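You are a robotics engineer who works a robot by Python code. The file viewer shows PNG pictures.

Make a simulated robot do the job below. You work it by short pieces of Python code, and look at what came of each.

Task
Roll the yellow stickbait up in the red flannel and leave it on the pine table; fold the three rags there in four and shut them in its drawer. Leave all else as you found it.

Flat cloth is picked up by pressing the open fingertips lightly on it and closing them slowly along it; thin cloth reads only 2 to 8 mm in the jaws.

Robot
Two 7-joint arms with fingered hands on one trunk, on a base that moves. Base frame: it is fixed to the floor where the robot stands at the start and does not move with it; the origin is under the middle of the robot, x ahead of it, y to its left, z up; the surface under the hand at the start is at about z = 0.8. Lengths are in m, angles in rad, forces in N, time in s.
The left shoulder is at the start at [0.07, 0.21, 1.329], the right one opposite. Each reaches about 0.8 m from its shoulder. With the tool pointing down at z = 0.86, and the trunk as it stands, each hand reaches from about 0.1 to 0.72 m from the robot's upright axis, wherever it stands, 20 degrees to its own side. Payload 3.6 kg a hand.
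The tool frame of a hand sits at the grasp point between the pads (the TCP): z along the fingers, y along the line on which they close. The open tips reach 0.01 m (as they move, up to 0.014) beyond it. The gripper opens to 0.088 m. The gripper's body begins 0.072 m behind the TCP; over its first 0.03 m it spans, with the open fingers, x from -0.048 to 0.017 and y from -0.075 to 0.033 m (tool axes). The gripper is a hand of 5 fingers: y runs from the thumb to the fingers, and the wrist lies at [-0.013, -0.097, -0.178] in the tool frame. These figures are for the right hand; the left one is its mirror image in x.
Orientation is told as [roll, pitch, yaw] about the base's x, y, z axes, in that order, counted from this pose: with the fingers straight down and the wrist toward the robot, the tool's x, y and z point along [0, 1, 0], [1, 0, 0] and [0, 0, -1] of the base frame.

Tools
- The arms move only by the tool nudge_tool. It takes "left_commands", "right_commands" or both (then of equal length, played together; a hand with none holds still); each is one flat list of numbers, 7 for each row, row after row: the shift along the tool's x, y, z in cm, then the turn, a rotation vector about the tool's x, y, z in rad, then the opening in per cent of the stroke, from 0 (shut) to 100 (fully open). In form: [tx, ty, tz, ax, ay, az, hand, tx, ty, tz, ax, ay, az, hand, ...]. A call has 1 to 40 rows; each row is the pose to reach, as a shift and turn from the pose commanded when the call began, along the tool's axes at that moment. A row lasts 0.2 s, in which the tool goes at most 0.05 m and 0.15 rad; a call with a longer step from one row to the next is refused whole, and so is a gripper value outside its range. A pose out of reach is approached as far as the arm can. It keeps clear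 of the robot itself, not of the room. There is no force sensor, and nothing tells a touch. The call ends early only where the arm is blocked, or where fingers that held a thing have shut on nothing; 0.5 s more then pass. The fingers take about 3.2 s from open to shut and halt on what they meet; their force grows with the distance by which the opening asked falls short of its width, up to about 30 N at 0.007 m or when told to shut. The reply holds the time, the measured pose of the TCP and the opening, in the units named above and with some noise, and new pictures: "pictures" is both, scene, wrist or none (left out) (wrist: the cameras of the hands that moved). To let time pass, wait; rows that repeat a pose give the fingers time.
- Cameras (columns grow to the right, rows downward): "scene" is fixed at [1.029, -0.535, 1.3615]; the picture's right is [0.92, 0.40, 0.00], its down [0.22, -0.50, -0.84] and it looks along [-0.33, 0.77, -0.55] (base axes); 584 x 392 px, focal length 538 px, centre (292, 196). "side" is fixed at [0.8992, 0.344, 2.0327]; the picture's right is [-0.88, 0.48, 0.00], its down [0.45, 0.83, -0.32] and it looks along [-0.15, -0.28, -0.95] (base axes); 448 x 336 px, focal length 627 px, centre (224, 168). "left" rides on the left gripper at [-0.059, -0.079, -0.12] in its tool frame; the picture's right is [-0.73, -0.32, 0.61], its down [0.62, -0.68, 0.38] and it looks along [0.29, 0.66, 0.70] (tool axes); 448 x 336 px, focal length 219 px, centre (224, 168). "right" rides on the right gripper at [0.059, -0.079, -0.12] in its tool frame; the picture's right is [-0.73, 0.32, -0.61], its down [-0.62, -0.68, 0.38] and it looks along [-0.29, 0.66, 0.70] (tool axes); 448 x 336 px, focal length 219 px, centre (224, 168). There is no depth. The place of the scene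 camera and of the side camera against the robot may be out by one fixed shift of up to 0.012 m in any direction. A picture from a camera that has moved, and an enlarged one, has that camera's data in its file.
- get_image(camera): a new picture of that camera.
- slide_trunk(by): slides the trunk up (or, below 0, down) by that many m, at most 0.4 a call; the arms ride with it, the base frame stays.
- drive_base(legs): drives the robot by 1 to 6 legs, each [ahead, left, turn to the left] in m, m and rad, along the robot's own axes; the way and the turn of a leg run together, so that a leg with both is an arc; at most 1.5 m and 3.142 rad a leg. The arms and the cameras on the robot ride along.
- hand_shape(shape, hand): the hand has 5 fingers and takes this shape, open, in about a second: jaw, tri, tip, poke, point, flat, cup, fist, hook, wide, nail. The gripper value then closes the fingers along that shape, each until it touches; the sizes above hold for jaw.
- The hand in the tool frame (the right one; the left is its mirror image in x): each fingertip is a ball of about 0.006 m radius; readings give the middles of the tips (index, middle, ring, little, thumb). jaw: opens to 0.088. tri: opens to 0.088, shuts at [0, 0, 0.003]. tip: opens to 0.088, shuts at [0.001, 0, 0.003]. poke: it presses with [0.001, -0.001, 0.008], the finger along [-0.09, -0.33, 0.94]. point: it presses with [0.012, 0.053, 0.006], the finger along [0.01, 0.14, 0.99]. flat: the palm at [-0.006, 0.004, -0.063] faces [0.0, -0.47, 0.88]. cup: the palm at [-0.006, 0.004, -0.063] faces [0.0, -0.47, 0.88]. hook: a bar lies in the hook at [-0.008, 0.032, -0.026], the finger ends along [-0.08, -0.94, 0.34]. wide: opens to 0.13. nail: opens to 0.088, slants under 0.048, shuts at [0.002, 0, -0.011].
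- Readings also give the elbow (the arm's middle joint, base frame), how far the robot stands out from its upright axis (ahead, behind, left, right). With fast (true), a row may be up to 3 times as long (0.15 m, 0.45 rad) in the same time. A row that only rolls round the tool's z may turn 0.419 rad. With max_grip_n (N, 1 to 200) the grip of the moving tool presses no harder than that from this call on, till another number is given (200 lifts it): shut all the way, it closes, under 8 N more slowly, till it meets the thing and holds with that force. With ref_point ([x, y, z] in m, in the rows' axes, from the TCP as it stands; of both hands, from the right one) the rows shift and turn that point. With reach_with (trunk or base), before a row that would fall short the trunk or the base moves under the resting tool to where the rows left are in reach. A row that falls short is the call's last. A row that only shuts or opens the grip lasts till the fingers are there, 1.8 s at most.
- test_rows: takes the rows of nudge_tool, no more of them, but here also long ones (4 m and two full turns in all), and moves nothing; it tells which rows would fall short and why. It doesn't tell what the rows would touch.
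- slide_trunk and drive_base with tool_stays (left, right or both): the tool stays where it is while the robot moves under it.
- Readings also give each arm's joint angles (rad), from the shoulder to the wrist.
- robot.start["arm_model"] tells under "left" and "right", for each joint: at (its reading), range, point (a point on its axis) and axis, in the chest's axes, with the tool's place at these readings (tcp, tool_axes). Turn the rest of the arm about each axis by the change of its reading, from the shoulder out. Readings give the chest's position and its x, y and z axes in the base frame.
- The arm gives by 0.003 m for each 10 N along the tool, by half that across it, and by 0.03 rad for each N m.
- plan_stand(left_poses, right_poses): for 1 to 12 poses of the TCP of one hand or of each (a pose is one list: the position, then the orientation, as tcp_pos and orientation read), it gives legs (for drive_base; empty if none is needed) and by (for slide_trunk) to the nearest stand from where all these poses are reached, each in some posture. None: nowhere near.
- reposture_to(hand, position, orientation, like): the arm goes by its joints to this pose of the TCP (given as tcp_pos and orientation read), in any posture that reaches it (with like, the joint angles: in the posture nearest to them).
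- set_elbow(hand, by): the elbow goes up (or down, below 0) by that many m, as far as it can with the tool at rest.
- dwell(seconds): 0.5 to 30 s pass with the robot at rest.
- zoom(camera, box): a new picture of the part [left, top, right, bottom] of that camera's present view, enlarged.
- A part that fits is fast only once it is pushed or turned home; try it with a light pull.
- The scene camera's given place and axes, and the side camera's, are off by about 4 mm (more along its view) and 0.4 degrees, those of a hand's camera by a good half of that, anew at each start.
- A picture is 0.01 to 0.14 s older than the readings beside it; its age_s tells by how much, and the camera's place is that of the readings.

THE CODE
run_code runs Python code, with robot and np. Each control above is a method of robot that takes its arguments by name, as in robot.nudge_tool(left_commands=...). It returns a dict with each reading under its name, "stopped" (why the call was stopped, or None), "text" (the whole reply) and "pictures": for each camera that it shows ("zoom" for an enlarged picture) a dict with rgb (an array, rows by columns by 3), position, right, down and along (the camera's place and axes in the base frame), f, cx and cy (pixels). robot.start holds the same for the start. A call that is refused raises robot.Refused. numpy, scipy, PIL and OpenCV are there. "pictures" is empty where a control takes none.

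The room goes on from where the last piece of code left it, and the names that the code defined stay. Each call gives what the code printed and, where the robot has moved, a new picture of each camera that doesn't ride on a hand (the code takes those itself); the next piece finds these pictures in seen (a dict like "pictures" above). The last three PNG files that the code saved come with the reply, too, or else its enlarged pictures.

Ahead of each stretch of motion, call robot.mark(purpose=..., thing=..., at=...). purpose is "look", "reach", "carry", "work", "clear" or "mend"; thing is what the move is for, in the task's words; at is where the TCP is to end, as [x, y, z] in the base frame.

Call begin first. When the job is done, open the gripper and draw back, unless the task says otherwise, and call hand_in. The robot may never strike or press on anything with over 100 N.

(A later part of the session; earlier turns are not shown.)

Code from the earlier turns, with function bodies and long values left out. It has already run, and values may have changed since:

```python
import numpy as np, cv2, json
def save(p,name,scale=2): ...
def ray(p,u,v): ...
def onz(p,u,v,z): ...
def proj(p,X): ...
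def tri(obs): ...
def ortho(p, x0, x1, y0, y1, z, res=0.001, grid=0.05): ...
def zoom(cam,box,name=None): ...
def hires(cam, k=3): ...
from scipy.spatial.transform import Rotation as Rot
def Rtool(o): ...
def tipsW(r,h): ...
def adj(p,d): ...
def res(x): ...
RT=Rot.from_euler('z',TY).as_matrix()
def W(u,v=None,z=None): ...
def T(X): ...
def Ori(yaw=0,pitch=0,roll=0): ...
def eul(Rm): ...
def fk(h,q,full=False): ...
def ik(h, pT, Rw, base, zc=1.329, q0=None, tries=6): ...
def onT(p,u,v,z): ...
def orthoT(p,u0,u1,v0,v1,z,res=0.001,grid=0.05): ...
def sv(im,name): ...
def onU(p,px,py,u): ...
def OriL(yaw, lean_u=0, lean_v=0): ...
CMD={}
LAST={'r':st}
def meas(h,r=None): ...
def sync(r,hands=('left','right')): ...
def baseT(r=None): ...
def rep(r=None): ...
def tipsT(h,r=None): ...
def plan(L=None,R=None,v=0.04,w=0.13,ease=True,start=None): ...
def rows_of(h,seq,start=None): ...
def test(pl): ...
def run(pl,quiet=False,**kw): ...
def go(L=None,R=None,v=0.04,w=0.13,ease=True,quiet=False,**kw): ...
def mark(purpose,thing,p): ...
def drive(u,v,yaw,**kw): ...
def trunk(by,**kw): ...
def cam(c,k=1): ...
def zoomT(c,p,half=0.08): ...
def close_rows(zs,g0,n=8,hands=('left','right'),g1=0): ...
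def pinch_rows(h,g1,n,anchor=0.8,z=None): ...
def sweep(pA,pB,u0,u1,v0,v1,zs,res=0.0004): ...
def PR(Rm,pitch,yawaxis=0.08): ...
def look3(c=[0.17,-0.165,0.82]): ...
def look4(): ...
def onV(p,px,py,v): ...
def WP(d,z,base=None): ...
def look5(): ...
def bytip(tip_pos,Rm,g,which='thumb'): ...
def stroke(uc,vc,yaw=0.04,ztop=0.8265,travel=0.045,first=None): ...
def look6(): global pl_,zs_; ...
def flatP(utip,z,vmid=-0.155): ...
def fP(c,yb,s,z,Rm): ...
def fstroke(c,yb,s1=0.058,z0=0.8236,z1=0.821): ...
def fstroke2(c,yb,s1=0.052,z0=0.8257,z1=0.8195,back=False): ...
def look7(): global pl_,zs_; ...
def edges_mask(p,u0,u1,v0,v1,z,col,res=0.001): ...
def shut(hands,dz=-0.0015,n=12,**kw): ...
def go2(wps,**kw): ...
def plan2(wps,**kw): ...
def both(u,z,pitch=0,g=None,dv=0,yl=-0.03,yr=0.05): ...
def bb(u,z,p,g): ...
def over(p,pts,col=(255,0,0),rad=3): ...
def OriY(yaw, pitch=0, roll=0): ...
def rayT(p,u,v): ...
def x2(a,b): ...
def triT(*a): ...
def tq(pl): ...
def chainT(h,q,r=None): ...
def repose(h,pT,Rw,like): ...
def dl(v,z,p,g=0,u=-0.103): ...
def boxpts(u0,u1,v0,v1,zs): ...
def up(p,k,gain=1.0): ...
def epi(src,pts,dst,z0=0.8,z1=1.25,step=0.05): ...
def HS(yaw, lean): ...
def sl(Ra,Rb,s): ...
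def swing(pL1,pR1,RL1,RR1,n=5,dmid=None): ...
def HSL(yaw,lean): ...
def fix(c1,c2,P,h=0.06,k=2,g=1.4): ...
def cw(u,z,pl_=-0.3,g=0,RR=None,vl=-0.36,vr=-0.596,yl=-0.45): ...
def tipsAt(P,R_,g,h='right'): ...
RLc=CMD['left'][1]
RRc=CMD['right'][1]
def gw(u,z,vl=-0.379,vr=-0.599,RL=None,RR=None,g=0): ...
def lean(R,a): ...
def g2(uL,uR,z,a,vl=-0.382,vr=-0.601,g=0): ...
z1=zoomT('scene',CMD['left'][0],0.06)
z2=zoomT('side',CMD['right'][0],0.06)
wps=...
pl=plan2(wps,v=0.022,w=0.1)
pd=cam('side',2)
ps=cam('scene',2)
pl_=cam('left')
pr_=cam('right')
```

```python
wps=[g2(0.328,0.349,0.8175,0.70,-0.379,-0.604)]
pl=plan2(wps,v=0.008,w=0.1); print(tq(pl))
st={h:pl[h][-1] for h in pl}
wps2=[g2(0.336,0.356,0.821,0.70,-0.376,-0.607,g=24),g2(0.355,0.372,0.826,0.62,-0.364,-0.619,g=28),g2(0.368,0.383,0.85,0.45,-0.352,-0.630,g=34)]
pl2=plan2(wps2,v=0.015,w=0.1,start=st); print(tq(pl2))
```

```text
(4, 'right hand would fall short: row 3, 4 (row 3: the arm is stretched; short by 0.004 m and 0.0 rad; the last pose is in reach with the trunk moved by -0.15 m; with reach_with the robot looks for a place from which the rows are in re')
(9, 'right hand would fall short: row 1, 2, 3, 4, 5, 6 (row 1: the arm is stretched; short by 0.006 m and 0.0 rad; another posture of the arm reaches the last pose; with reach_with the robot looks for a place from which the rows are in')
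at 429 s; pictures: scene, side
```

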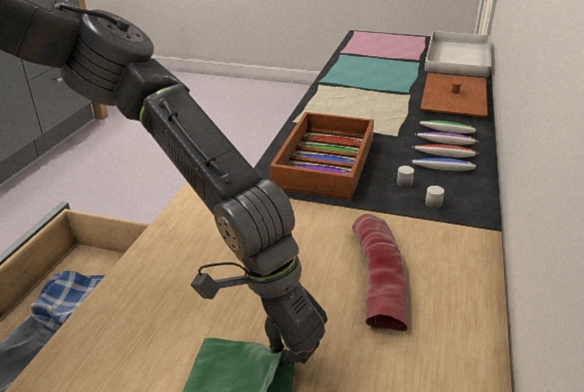

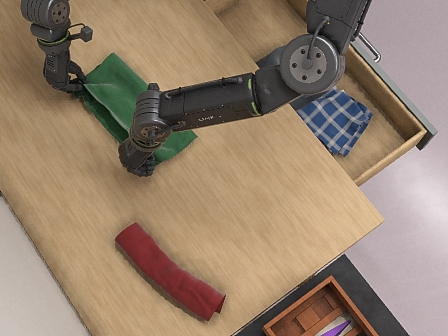

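```python
def g3(uL,uR,z,aL,aR,vl,vr,g=0): return (np.array([uL,vl,z]),lean(RLc,aL),g),(np.array([uR,vr,z]),lean(RRc,aR),g)
wps=[g3(0.328,0.349,0.8175,0.70,0.61,-0.379,-0.604)]
pl=plan2(wps,v=0.008,w=0.1); print(tq(pl))
st={h:pl[h][-1] for h in pl}
wps2=[g3(0.336,0.356,0.821,0.70,0.57,-0.376,-0.607,g=24),g3(0.355,0.372,0.826,0.62,0.47,-0.364,-0.619,g=28),g3(0.368,0.383,0.85,0.45,0.35,-0.352,-0.630,g=34)]
pl2=plan2(wps2,v=0.015,w=0.1,start=st); 
both={h:pl[h]+pl2[h] for h in pl}; print(tq(both))
```

```text
(4, 'every row is in reach')
(13, 'every row is in reach')
at 429 s; pictures: scene, side
```

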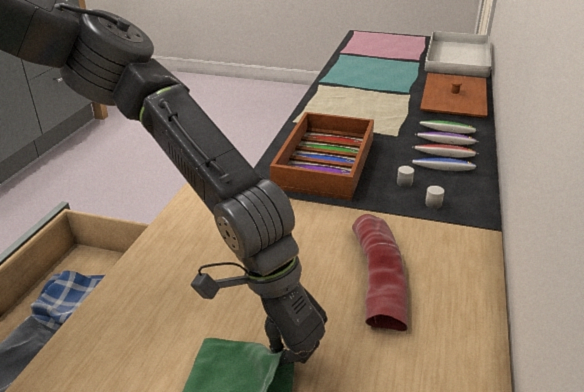

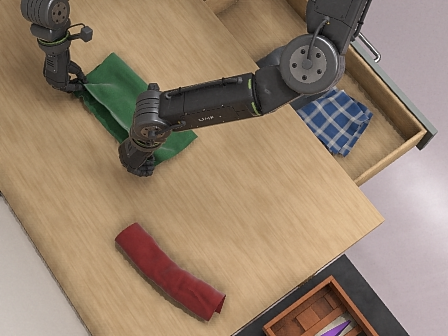

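```python
mark('work','green rag',(0.328,-0.379,0.8175)); r=run(pl,quiet=True)
mark('clear','green rag',(0.368,-0.352,0.85)); r=run(pl2)
pd=cam('side',2); ps=cam('scene',2)
sv(np.hstack([orthoT(pd,0.1,0.45,-0.72,-0.27,0.806,0.0006),orthoT(ps,0.1,0.45,-0.72,-0.27,0.806,0.0006)]),'a.png')
pl_=cam('left'); pr_=cam('right')
sv(np.hstack([up(pl_,2,1.3)['rgb'],up(pr_,2,1.3)['rgb']]),'b.png')
sv(np.hstack([orthoT(pl_,0.1,0.45,-0.72,-0.27,0.806,0.0006),orthoT(pr_,0.1,0.45,-0.72,-0.27,0.806,0.0006)]),'c.png')
```

```text
t 432.3 stopped None base [-0.2429 -0.6021  0.009 ] chest z 1.3023
  left [ 0.369  -0.353   0.8498] rpy [ 0.147  0.126 -0.339] w 0.0294 err mm [ 1.  -1.  -0.2] ang 0.003 q [ 0.94  0.62 -1.34  1.14  0.85 -0.74  0.3 ]
  right [ 0.3839 -0.6304  0.8499] rpy [0.148 0.017 0.429] w 0.029 err mm [ 0.9 -0.4 -0.1] ang 0.002 q [ 1.05  0.26 -1.58  0.9   1.14 -0.52  0.42]
at 433 s; pictures: scene, side, a.png, b.png, c.png
```

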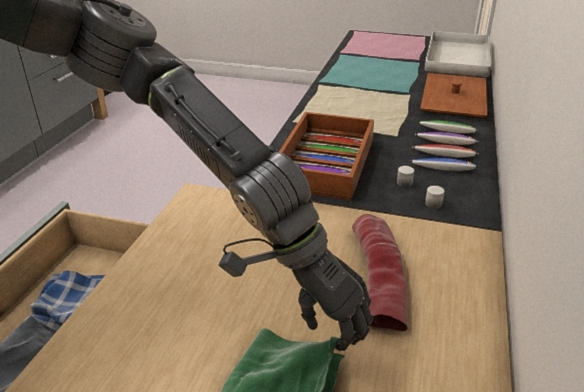

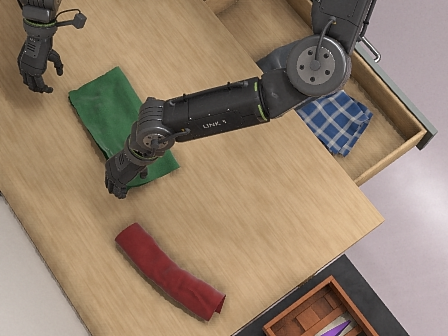

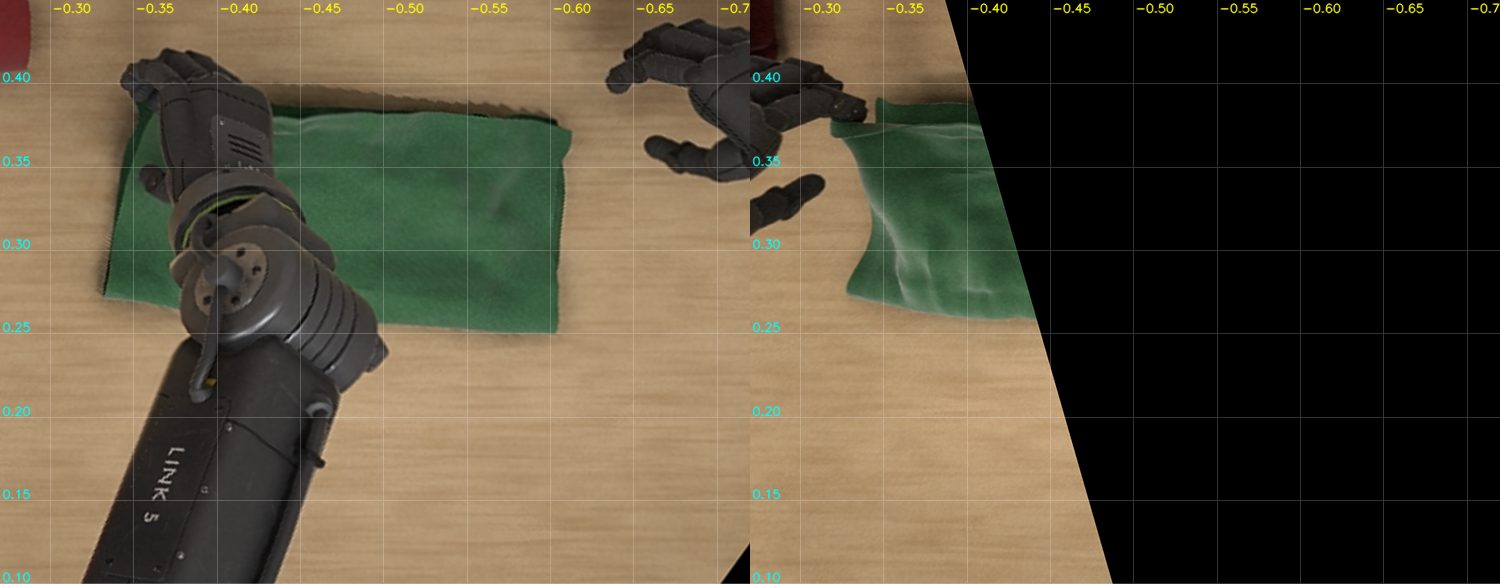

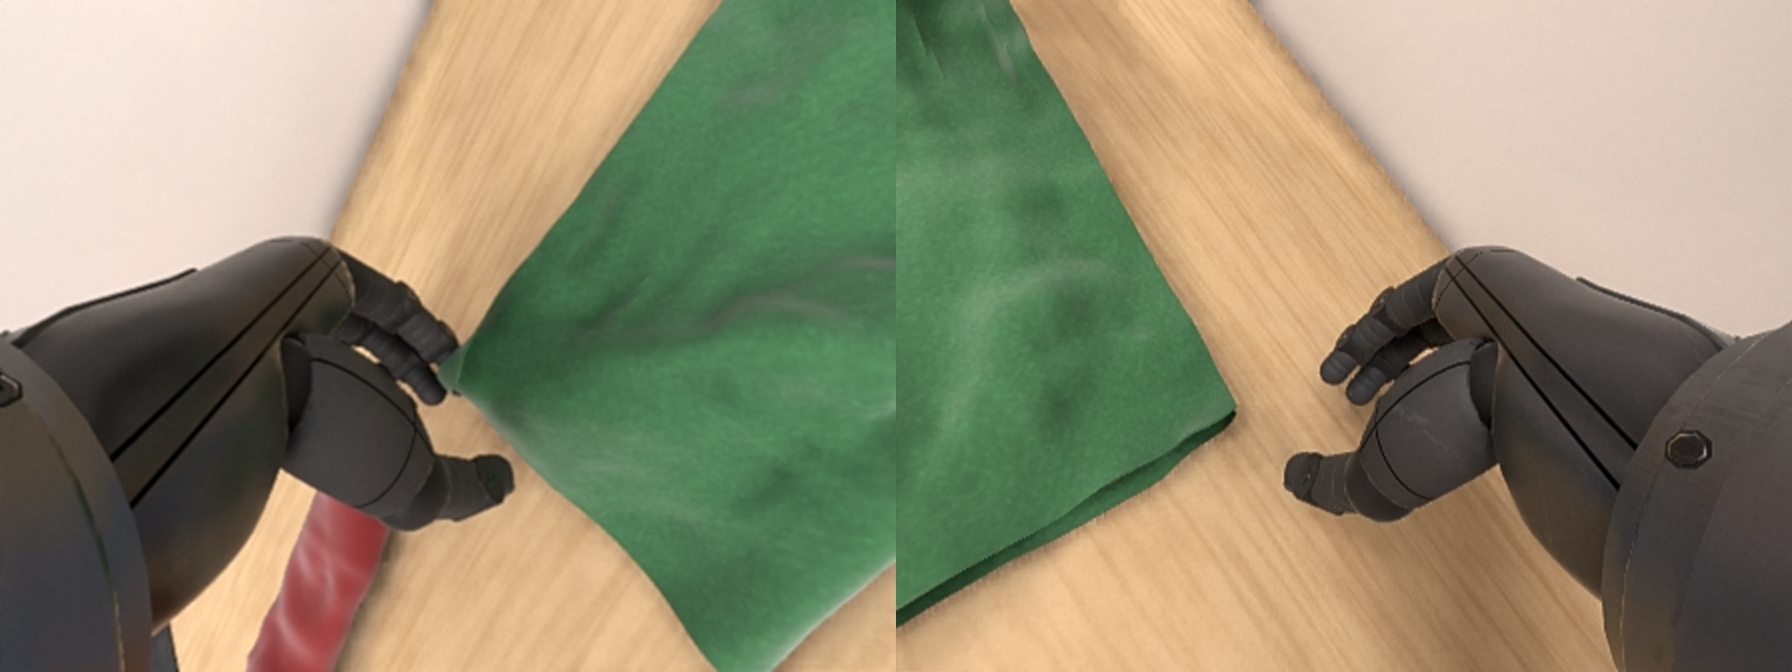

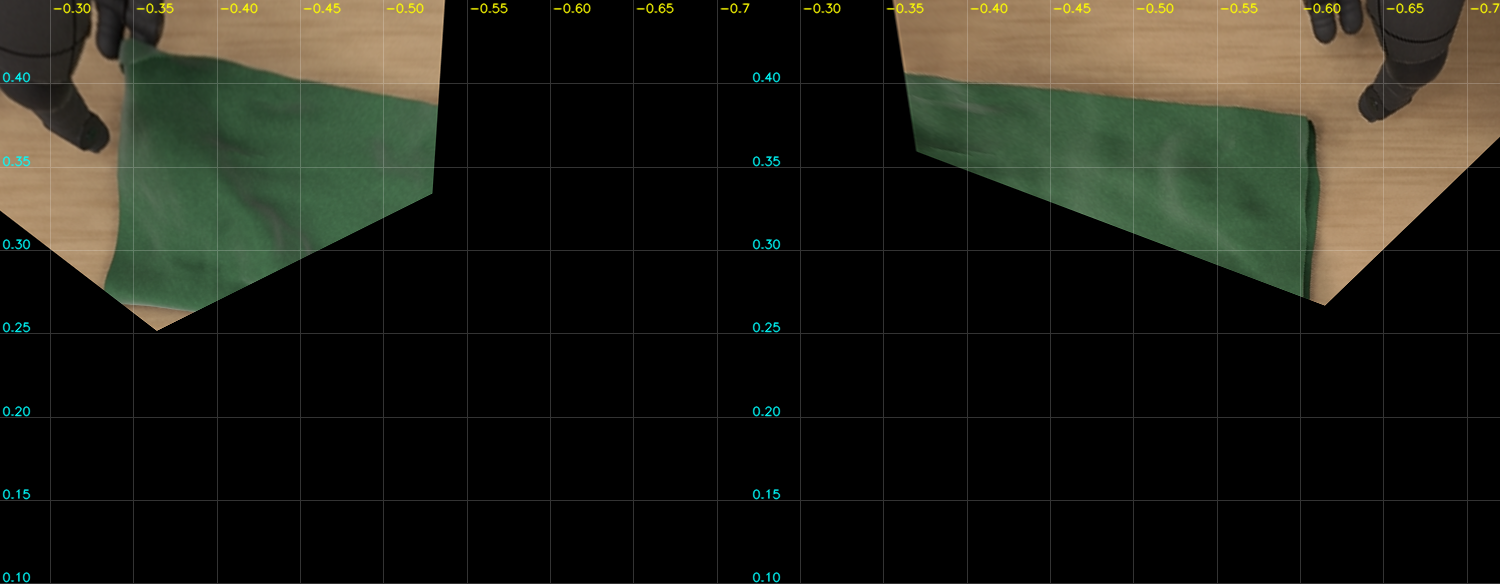

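```python
tp=tipsT('left'); print(tp)
z1=zoomT('scene',(0.385,-0.36,0.84),0.045); z2=zoomT('side',(0.385,-0.36,0.84),0.05)
z3=zoom('left',[180,140,290,222])
sv(np.hstack([cv2.resize(up(z1,1,1.6)['rgb'],(876,588)),cv2.resize(up(z2,1,1.6)['rgb'],(784,588))]),'a.png')
sv(up(z3,2,1.6)['rgb'],'b.png')
```

```text
[[ 0.3865 -0.3638  0.8434]
 [ 0.3913 -0.3496  0.8457]
 [ 0.3968 -0.3385  0.8508]
 [ 0.4027 -0.3284  0.8615]
 [ 0.3492 -0.3457  0.8497]]
at 433 s; pictures: a.png, b.png
```

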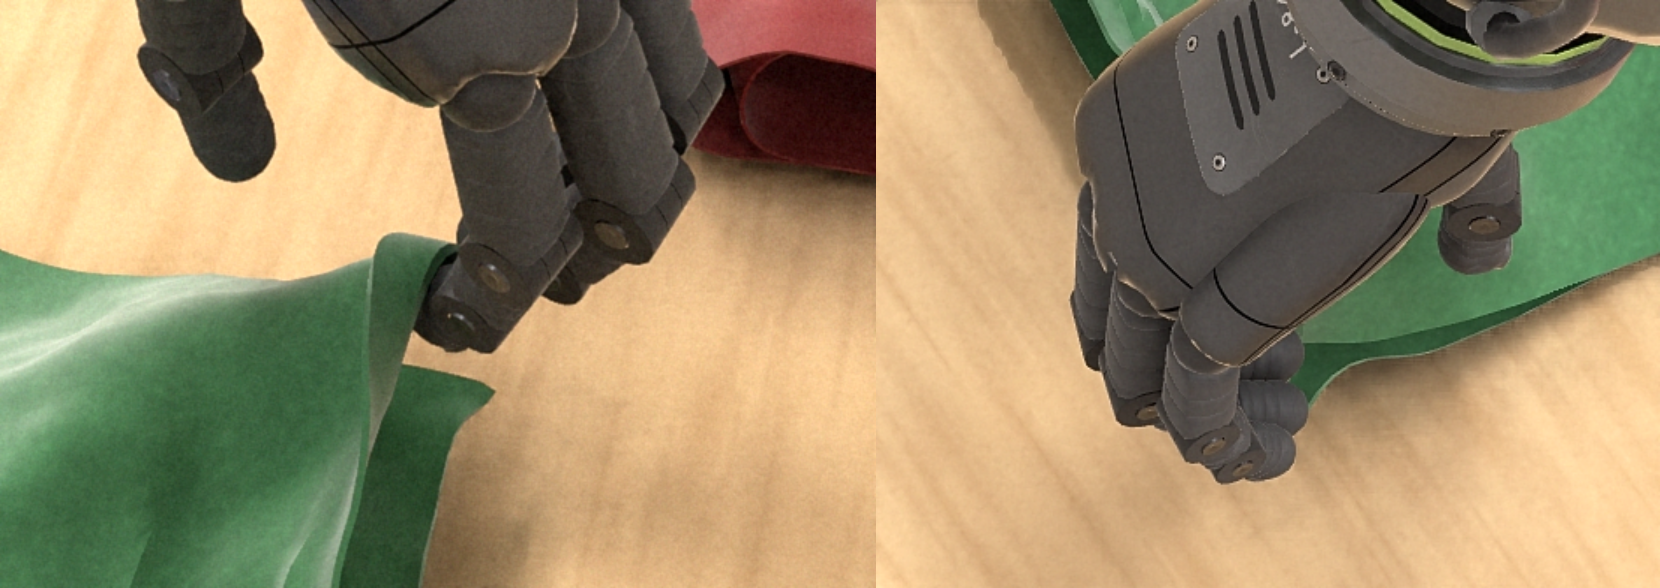

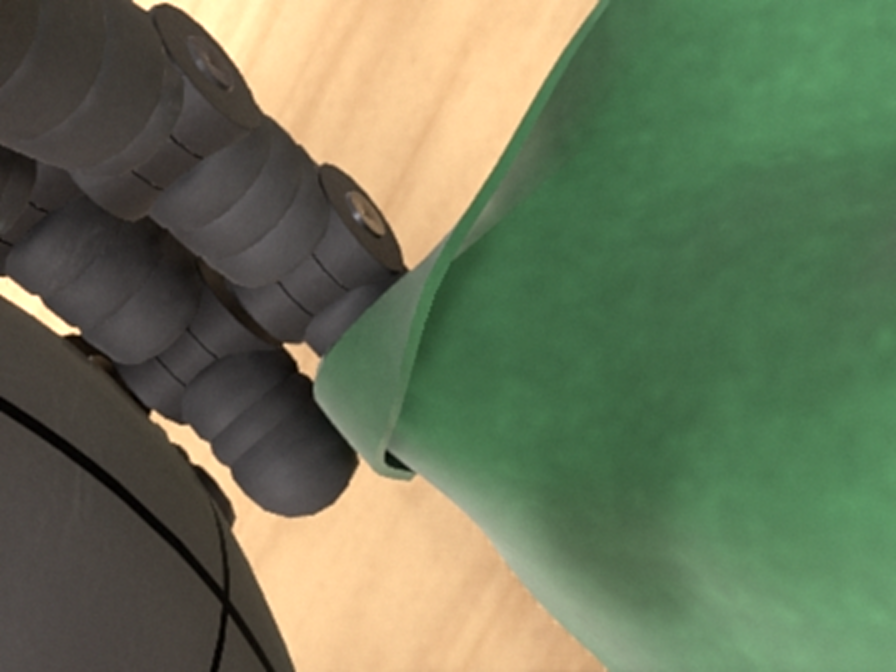

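```python
qR=LAST['r']['right_joint angles']; b=baseT()
for zc in (1.30,1.25,1.21,1.17):
    print('pinch',zc,ik('right',(0.312,-0.47,0.8095),OriY(np.pi/2-0.07,0),b,zc,q0=qR,tries=1))
for bb in [(-0.35,-0.59,0),(-0.35,-0.5,0),(-0.4,-0.5,0)]:
  for zc in (1.30,1.22):
    for v,z,p in [(-0.62,0.93,0.2),(-0.62,0.83,0.35),(-0.515,0.713,0.6)]:
        print(bb,zc,v,z,ik('right',(-0.103,v,z),OriY(np.pi/2,p),bb,zc,q0=qR,tries=1))
```

```text
pinch 1.3 (np.float64(2.19), array([ 1.  , -0.3 , -1.75,  0.19,  2.2 , -0.7 , -1.4 ]), 0.1, array([ 0.07, -0.69,  1.14]))
pinch 1.25 (np.float64(0.34), array([ 1.08, -0.31, -1.67,  0.19,  2.12, -0.83, -1.33]), 0.09, array([ 0.08, -0.69,  1.12]))
pinch 1.21 (np.float64(0.0), array([ 1.12, -0.13, -1.51,  0.59,  1.78, -0.85, -1.02]), 0.27, array([ 0.1 , -0.74,  1.08]))
pinch 1.17 (np.float64(0.0), array([ 1.22, -0.05, -1.6 ,  0.78,  1.82, -0.84, -0.87]), 0.35, array([ 0.12, -0.77,  1.07]))
(-0.35, -0.59, 0) 1.3 -0.62 0.93 (np.float64(0.0), array([ 1.12,  0.65, -1.87,  2.35,  0.79, -1.01,  0.27]), 0.16, array([-0.05, -0.96,  1.18]))
(-0.35, -0.59, 0) 1.3 -0.62 0.83 (np.float64(0.0), array([ 0.9 ,  0.52, -1.89,  2.04,  0.67, -1.05,  0.18]), 0.37, array([-0.06, -0.93,  1.12]))
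(-0.35, -0.59, 0) 1.3 -0.515 0.713 (np.float64(0.0), array([ 0.62, -0.06, -1.83,  1.19,  0.68, -1.12,  0.01]), 0.29, array([-0.11, -0.75,  1.05]))
(-0.35, -0.59, 0) 1.22 -0.62 0.93 (np.float64(0.39), array([ 1.14,  0.66, -1.61,  2.48,  1.03, -1.22,  0.25]), 0.03, array([-0.04, -0.97,  1.11]))
(-0.35, -0.59, 0) 1.22 -0.62 0.83 (np.float64(0.0), array([ 1.25,  0.48, -2.03,  2.27,  0.82, -1.05,  0.41]), 0.25, array([-0.01, -0.92,  1.12]))
(-0.35, -0.59, 0) 1.22 -0.515 0.713 (np.float64(0.0), array([ 0.96, -0.07, -2.04,  1.53,  0.92, -1.15,  0.3 ]), 0.26, array([-0.04, -0.75,  1.04]))
(-0.35, -0.5, 0) 1.3 -0.62 0.93 (np.float64(0.0), array([ 0.89,  1.04, -1.65,  2.44,  0.88, -0.98, -0.12]), 0.07, array([-0.14, -0.96,  1.19]))
(-0.35, -0.5, 0) 1.3 -0.62 0.83 (np.float64(0.0), array([ 0.72,  0.85, -1.7 ,  2.16,  0.68, -1.01, -0.1 ]), 0.36, array([-0.13, -0.92,  1.13]))
(-0.35, -0.5, 0) 1.3 -0.515 0.713 (np.float64(0.0), array([ 0.68,  0.22, -1.88,  1.48,  0.64, -1.1 ,  0.06]), 0.32, array([-0.09, -0.75,  1.06]))
(-0.35, -0.5, 0) 1.22 -0.62 0.93 (np.float64(2.55), array([ 0.58,  0.96, -0.99,  2.48,  1.23, -1.38, -0.27]), 0.03, array([-0.16, -0.95,  1.07]))
(-0.35, -0.5, 0) 1.22 -0.62 0.83 (np.float64(0.0), array([ 1.06,  0.89, -1.88,  2.39,  0.81, -1.07,  0.07]), 0.12, array([-0.1 , -0.93,  1.11]))
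(-0.35, -0.5, 0) 1.22 -0.515 0.713 (np.float64(0.0), array([ 1.01,  0.2 , -2.1 ,  1.79,  0.82, -1.12,  0.34]), 0.29, array([-0.03, -0.75,  1.05]))
(-0.4, -0.5, 0) 1.3 -0.62 0.93 (np.float64(0.0), array([ 1.  ,  1.  , -1.64,  2.3 ,  1.06, -0.95, -0.24]), 0.21, array([-0.17, -0.95,  1.19]))
(-0.4, -0.5, 0) 1.3 -0.62 0.83 (np.float64(0.0), array([ 0.82,  0.81, -1.69,  2.03,  0.84, -0.97, -0.21]), 0.45, array([-0.16, -0.91,  1.14]))
(-0.4, -0.5, 0) 1.3 -0.515 0.713 (np.float64(0.0), array([ 0.72,  0.19, -1.82,  1.36,  0.75, -1.06, -0.09]), 0.36, array([-0.13, -0.74,  1.07]))
(-0.4, -0.5, 0) 1.22 -0.62 0.93 (np.float64(0.0), array([ 1.34,  1.04, -1.74,  2.45,  1.28, -0.99, -0.15]), 0.07, array([-0.15, -0.96,  1.17]))
(-0.4, -0.5, 0) 1.22 -0.62 0.83 (np.float64(0.0), array([ 1.13,  0.86, -1.83,  2.25,  0.98, -1.02, -0.07]), 0.26, array([-0.13, -0.93,  1.12]))
(-0.4, -0.5, 0) 1.22 -0.515 0.713 (np.float64(0.0), array([ 1.03,  0.22, -2.03,  1.67,  0.92, -1.09,  0.16]), 0.33, array([-0.07, -0.75,  1.05]))
at 433 s; pictures: none, as the robot has not moved
```

```python
def tipoff(g):  # left index tip in the tool frame at opening g
    return np.array([-0.005,0.006+0.043*g/100,0.003])
def atTip(pt,R,g): return (np.array(pt)-(RT.T@R@tipoff(g)),R,g)
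print(CMD['left'][0]+RT.T@CMD['left'][1]@tipoff(34))
Ls=[atTip((0.384,-0.365,0.843),lean(RLc,0.15),42),atTip((0.382,-0.366,0.846),lean(RLc,-0.2),50)]
Rs=[((0.345,-0.60,0.885),OriY(0.85,0.0),46),((0.30,-0.545,0.905),OriY(1.3,0.0),60)]
pl=plan(L=Ls,R=Rs,v=0.02,w=0.11); print(tq(pl)); print([l[0] for l in Ls])
print([np.round(l[0]+RT.T@l[1]@np.array([0,-0.007-0.043*l[2]/100,0.002]),3) for l in Ls])
mark('mend','green rag',Ls[-1][0]); r=run(pl)
print(tipsT('left'))
z1=zoomT('scene',(0.385,-0.36,0.84),0.06); pl_=cam('left')
sv(np.hstack([cv2.resize(up(z1,1,1.4)['rgb'],(1001,672))[:,100:900],up(pl_,2,1.3)['rgb']]),'a.png')
```

```text
[ 0.3854 -0.3628  0.8438]
(10, 'every row is in reach')
[array([ 0.3623, -0.353 ,  0.8433]), array([ 0.3587, -0.3529,  0.8372])]
[array([ 0.339, -0.344,  0.837]), array([ 0.336, -0.343,  0.822])]
t 436.2 stopped None base [-0.2429 -0.6021  0.009 ] chest z 1.302
  left [ 0.3591 -0.3537  0.8366] rpy [ 0.373 -0.487 -0.379] w 0.0436 err mm [ 0.4 -0.8 -0.6] ang 0.004 q [ 0.35  0.59 -0.8   1.32 -0.67 -0.4   1.16]
  right [ 0.3014 -0.5451  0.904 ] rpy [-0.005  0.002  1.298] w 0.0518 err mm [ 1.4 -0.1 -1. ] ang 0.006 q [ 1.14  0.26 -1.6   1.17  1.53 -0.69 -0.49]
[[ 0.3824 -0.3674  0.8452]
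 [ 0.3856 -0.3543  0.8502]
 [ 0.3866 -0.3409  0.8571]
 [ 0.3846 -0.3329  0.8702]
 [ 0.3369 -0.3426  0.8218]]
at 436 s; pictures: scene, side, a.png
```

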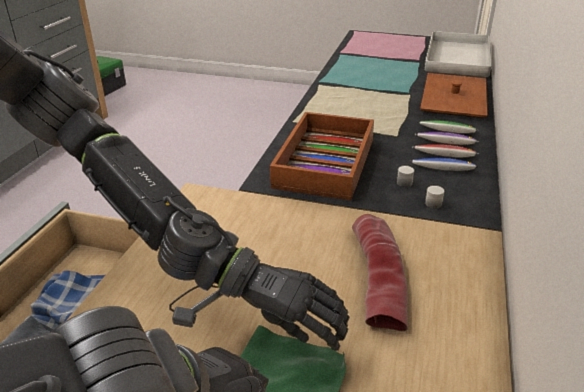

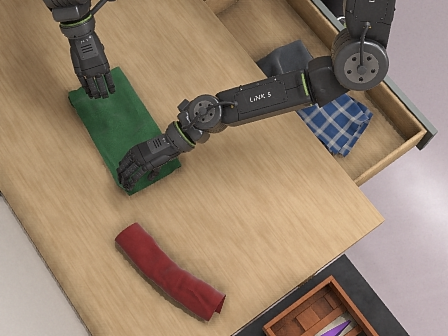

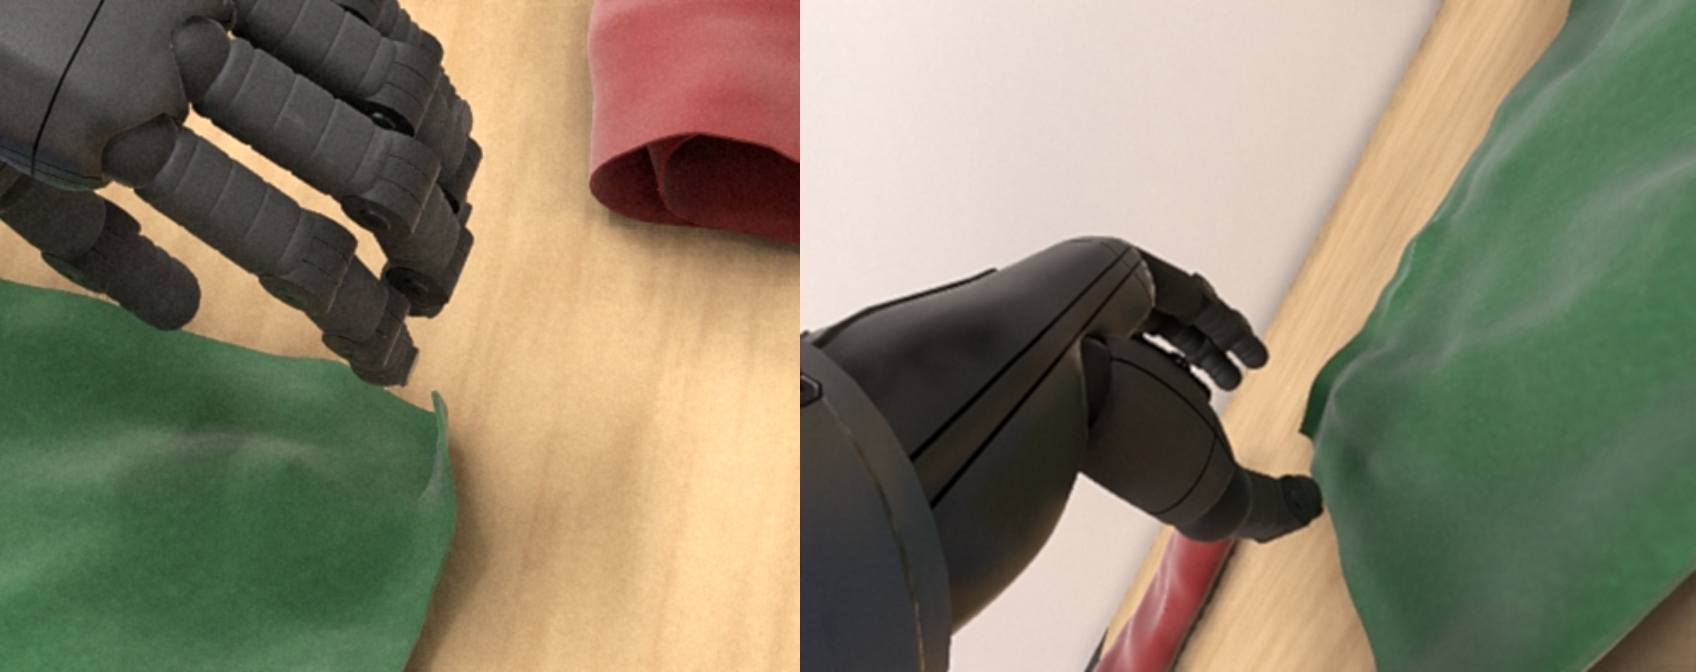

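```python
Ls=[((0.345,-0.335,0.88),lean(RLc,-0.2),46),((0.26,-0.29,0.98),Ori(-0.15,-0.5),38),((0.15,-0.27,1.05),Ori(0,-0.5),30)]
RP=OriY(np.pi/2-0.06,0)
Rs=[((0.302,-0.535,0.907),OriY(1.35,0),62),((0.306,-0.5,0.912),OriY(1.45,0),65),((0.311,-0.474,0.915),RP,66)]
pl=plan(L=Ls,R=Rs,v=0.04,w=0.12); print(tq(pl))
mark('reach','green rag',(0.311,-0.474,0.915)); r=run(pl)
pd=cam('side',2); ps=cam('scene',2); pr_=cam('right')
sv(np.hstack([orthoT(pd,0.15,0.48,-0.70,-0.25,0.806,0.0006),orthoT(pr_,0.15,0.48,-0.70,-0.25,0.806,0.0006)]),'a.png')
z1=zoomT('scene',(0.33,-0.38,0.81),0.08); sv(up(z1,2,1.4)['rgb'],'b.png')
```

```text
(10, 'every row is in reach')
t 438.8 stopped None base [-0.2429 -0.6021  0.009 ] chest z 1.3019
  left [ 0.1508 -0.2708  1.0497] rpy [ 0.002 -0.496 -0.002] w 0.0257 err mm [ 0.8 -0.8 -0.3] ang 0.004 q [-0.18  1.86 -0.68  2.5  -0.57 -0.93  2.18]
  right [ 0.3128 -0.4736  0.9141] rpy [-0.002  0.     1.506] w 0.0574 err mm [ 1.8  0.4 -0.9] ang 0.005 q [ 1.13 -0.06 -1.48  0.73  1.7  -0.86 -0.94]
at 439 s; pictures: scene, side, a.png, b.png
```

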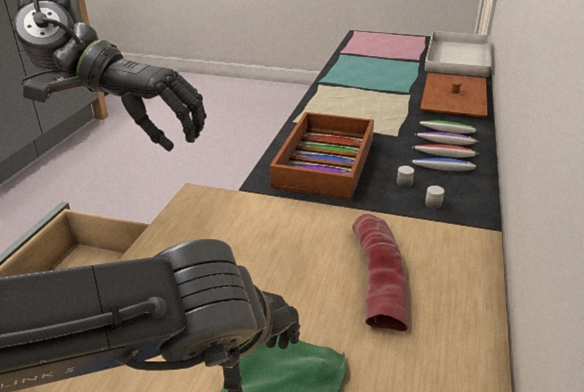

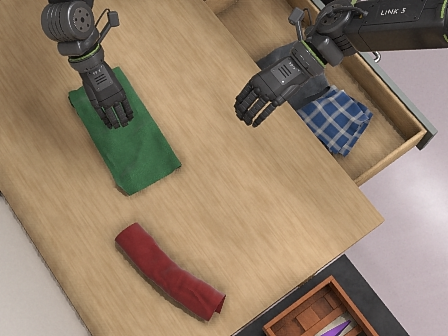

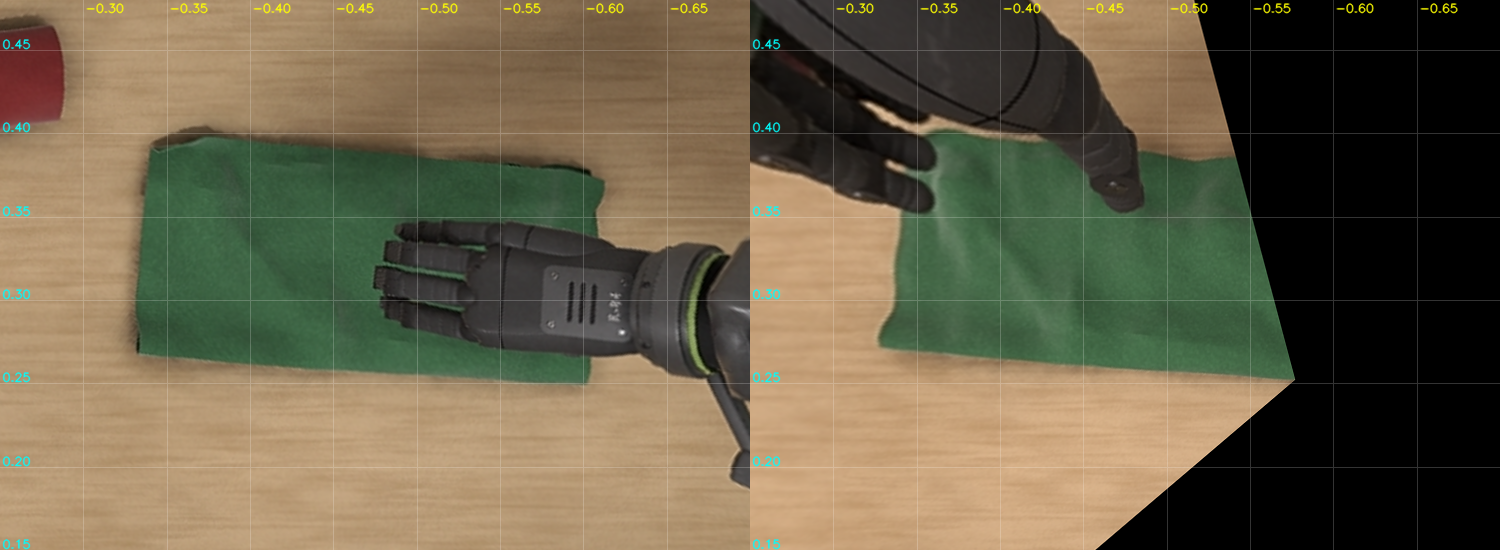

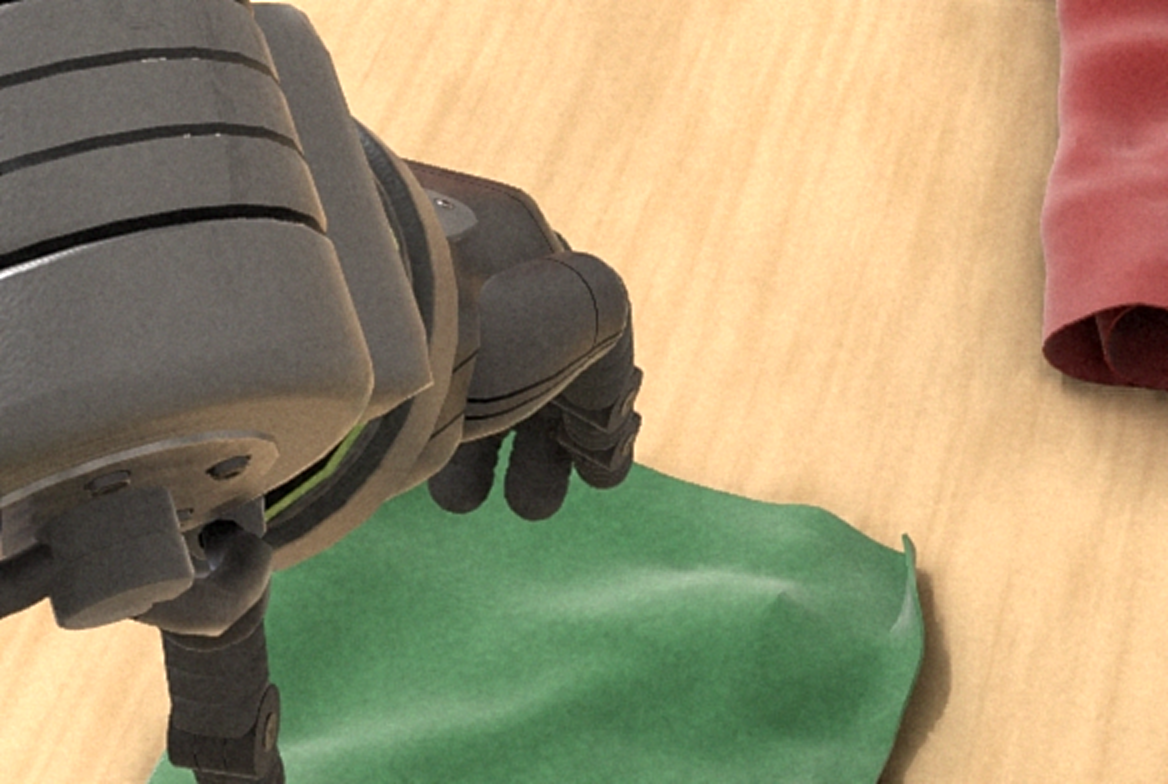

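```python
r=LAST['r']; print(r['trunk travel left (down, up)'],r['stands out'],T(np.array(r['left_elbow'])),T(np.array(r['right_elbow'])))
b=baseT()
for zc in (1.23,1.22,1.21): print(zc,ik('right',(0.3155,-0.4715,0.8095),OriY(np.pi/2-0.068,0),b,zc,q0=r['right_joint angles'],tries=1))
import glob,os
print(sorted(glob.glob('*.png'))[:50])
```

```text
[-0.838, 0.102] [0.61, 0.27, 0.59, 0.27] [-0.1402 -0.0886  1.367 ] [ 0.1064 -0.7599  1.175 ]
1.23 (np.float64(0.0), array([ 1.06, -0.25, -1.27,  0.34,  1.64, -0.9 , -1.2 ]), 0.15, array([ 0.09, -0.71,  1.1 ]))
1.22 (np.float64(0.0), array([ 1.07, -0.19, -1.33,  0.47,  1.64, -0.9 , -1.11]), 0.21, array([ 0.09, -0.72,  1.08]))
1.21 (np.float64(0.0), array([ 1.08, -0.16, -1.36,  0.55,  1.64, -0.9 , -1.04]), 0.25, array([ 0.1 , -0.73,  1.08]))
['a.png', 'b.png', 'c.png', 'd.png', 'fix.png', 'g.png', 'g2.png', 'l.png', 'o.png', 'o_r.png', 'o_side.png', 'r.png', 'r2.png', 's.png', 'sc.png', 'w.png', 'z1.png', 'z2.png', 'z3.png']
at 439 s; pictures: none, as the robot has not moved
```

```python
RP=OriY(np.pi/2-0.068,0); PP=np.array([0.3145,-0.4715,0.8095])
mark('reach','green rag',PP)
r=trunk(-0.088)
print(CMD)
pl=plan(R=[(PP,RP,66)],v=0.008); print(tq(pl))
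```

```text
t 440.7 stopped None base [-0.2429 -0.6021  0.009 ] chest z 1.2144
  left [ 0.15  -0.271  0.962] rpy [ 0.002 -0.497 -0.002] w 0.0257 err mm [0. 0. 0.] ang 0.0 q [-0.16  1.85 -0.7   2.5  -0.57 -0.93  2.16]
  right [ 0.3129 -0.4738  0.8267] rpy [-0.003  0.     1.506] w 0.0574 err mm [0. 0. 0.] ang 0.0 q [ 1.14 -0.06 -1.5   0.72  1.74 -0.85 -0.94]
{'left': [array([ 0.15 , -0.271,  0.962]), array([[-0.1246,  0.8723,  0.4729],
       [ 0.9922,  0.1087,  0.061 ],
       [ 0.0018,  0.4768, -0.879 ]]), 30.0], 'right': [array([ 0.3129, -0.4738,  0.8267]), array([[-0.9981, -0.0612,  0.003 ],
       [-0.0612,  0.9981,  0.0002],
       [-0.003 ,  0.    , -1.    ]]), 66.0]}
(4, 'every row is in reach')
at 441 s; pictures: scene, side
```

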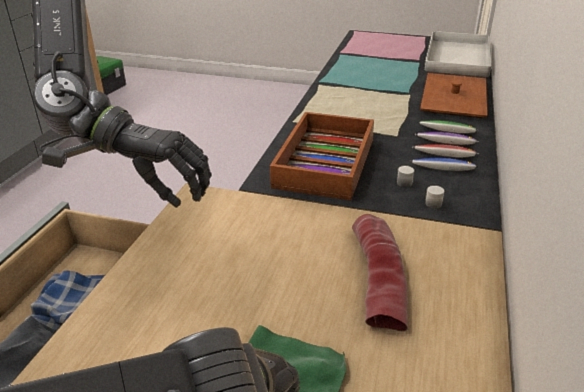

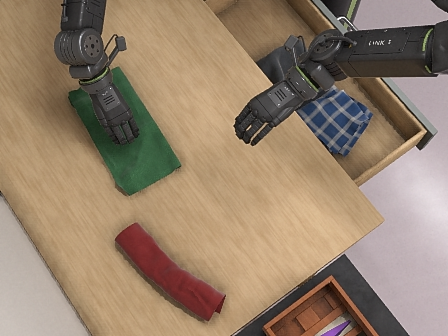

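```python
r=run(pl); print(tipsT('right'))
mark('work','green rag',PP)
r=run({'right':[[PP,RP,0]]},max_grip_n=20); print(tipsT('right'))
pd=cam('side',2); pr_=cam('right')
sv(np.hstack([orthoT(pd,0.12,0.52,-0.70,-0.25,0.806,0.0006)[:666],up(pr_,2,1.3)['rgb'][:666]]),'a.png')
```

```text
t 441.8 stopped None base [-0.2429 -0.6021  0.009 ] chest z 1.2145
  left [ 0.1497 -0.2711  0.9619] rpy [ 0.002 -0.497 -0.002] w 0.0257 err mm [-0.3 -0.1 -0.1] ang 0.0 q [-0.16  1.85 -0.7   2.5  -0.57 -0.93  2.16]
  right [ 0.3136 -0.4712  0.8107] rpy [ 0.    -0.002  1.506] w 0.0574 err mm [-0.9  0.3  1.2] ang 0.004 q [ 1.11 -0.12 -1.48  0.6   1.75 -0.86 -1.03]
[[ 0.3102 -0.4364  0.8086]
 [ 0.3251 -0.4361  0.8082]
 [ 0.3386 -0.4373  0.8107]
 [ 0.3516 -0.4378  0.8218]
 [ 0.3114 -0.5061  0.8073]]
t 445.2 stopped None base [-0.2429 -0.6021  0.009 ] chest z 1.2145
  left [ 0.1504 -0.2708  0.9617] rpy [ 0.002 -0.497 -0.002] w 0.0257 err mm [ 0.3  0.2 -0.3] ang 0.0 q [-0.16  1.85 -0.7   2.5  -0.57 -0.93  2.16]
  right [ 0.3144 -0.4713  0.8114] rpy [0.    0.    1.504] w 0.0 err mm [-0.1  0.2  1.9] ang 0.001 q [ 1.11 -0.12 -1.48  0.6   1.75 -0.86 -1.03]
[[ 0.309  -0.4681  0.8073]
 [ 0.3241 -0.4694  0.8074]
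 [ 0.3377 -0.475   0.8103]
 [ 0.3522 -0.4406  0.8216]
 [ 0.3144 -0.4794  0.8094]]
at 445 s; pictures: scene, side, a.png
```

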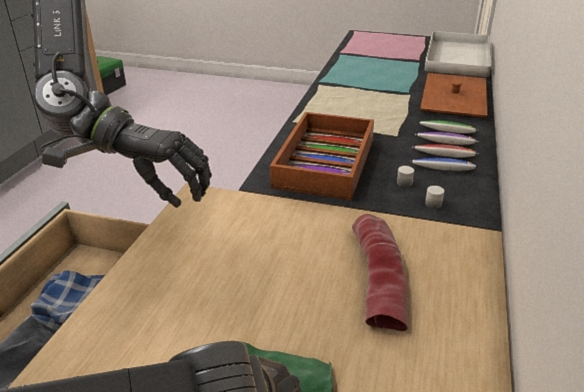

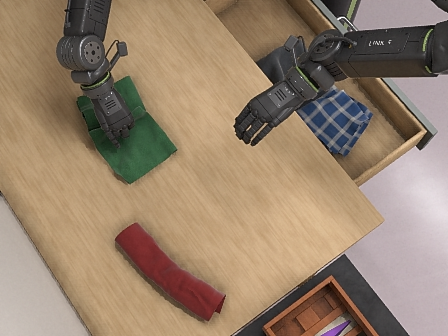

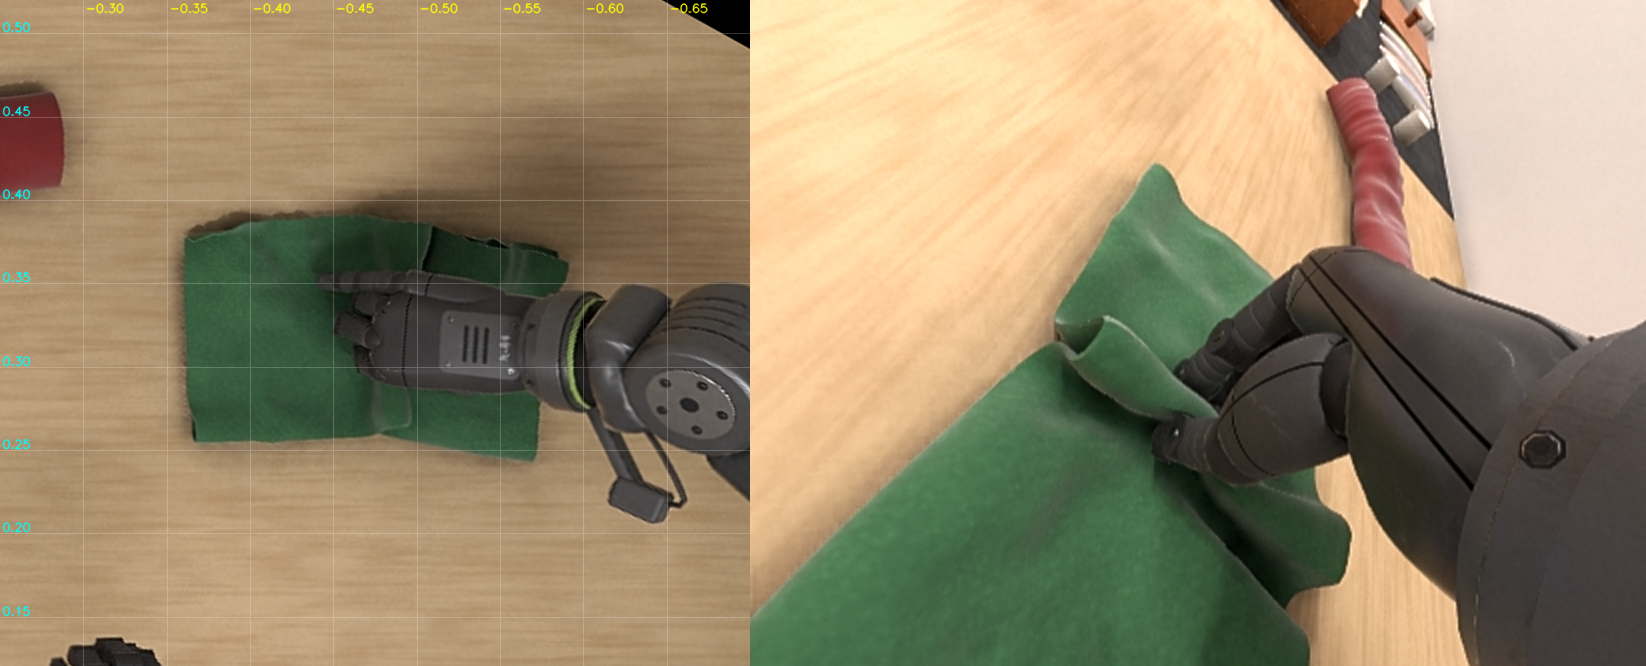

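```python
mark('work','green rag',(0.30,-0.475,0.962))
r=go(R=[((0.3145,-0.4715,0.835),RP,0),((0.305,-0.473,0.875),OriY(np.pi/2-0.03,0),0)],v=0.018,quiet=True)
r=trunk(0.088)
pd=cam('side',2); pr_=cam('right'); pl_=cam('left')
sv(np.hstack([up(pl_,2,1.3)['rgb'],up(pr_,2,1.3)['rgb']]),'a.png')
z1=zoomT('side',(0.305,-0.473,0.89),0.11); sv(up(z1,2,1.4)['rgb'],'b.png')
```

```text
t 448.5 stopped None base [-0.2429 -0.6021  0.009 ] chest z 1.3026
  left [ 0.1505 -0.2705  1.0493] rpy [ 0.002 -0.496 -0.002] w 0.0257 err mm [0. 0. 0.] ang 0.0 q [-0.16  1.85 -0.71  2.5  -0.57 -0.93  2.16]
  right [ 0.3044 -0.4724  0.9618] rpy [ 0.002 -0.004  1.541] w 0.0 err mm [0. 0. 0.] ang 0.0 q [ 1.22  0.02 -1.51  0.93  1.72 -0.9  -0.81]
at 449 s; pictures: scene, side, a.png, b.png
```

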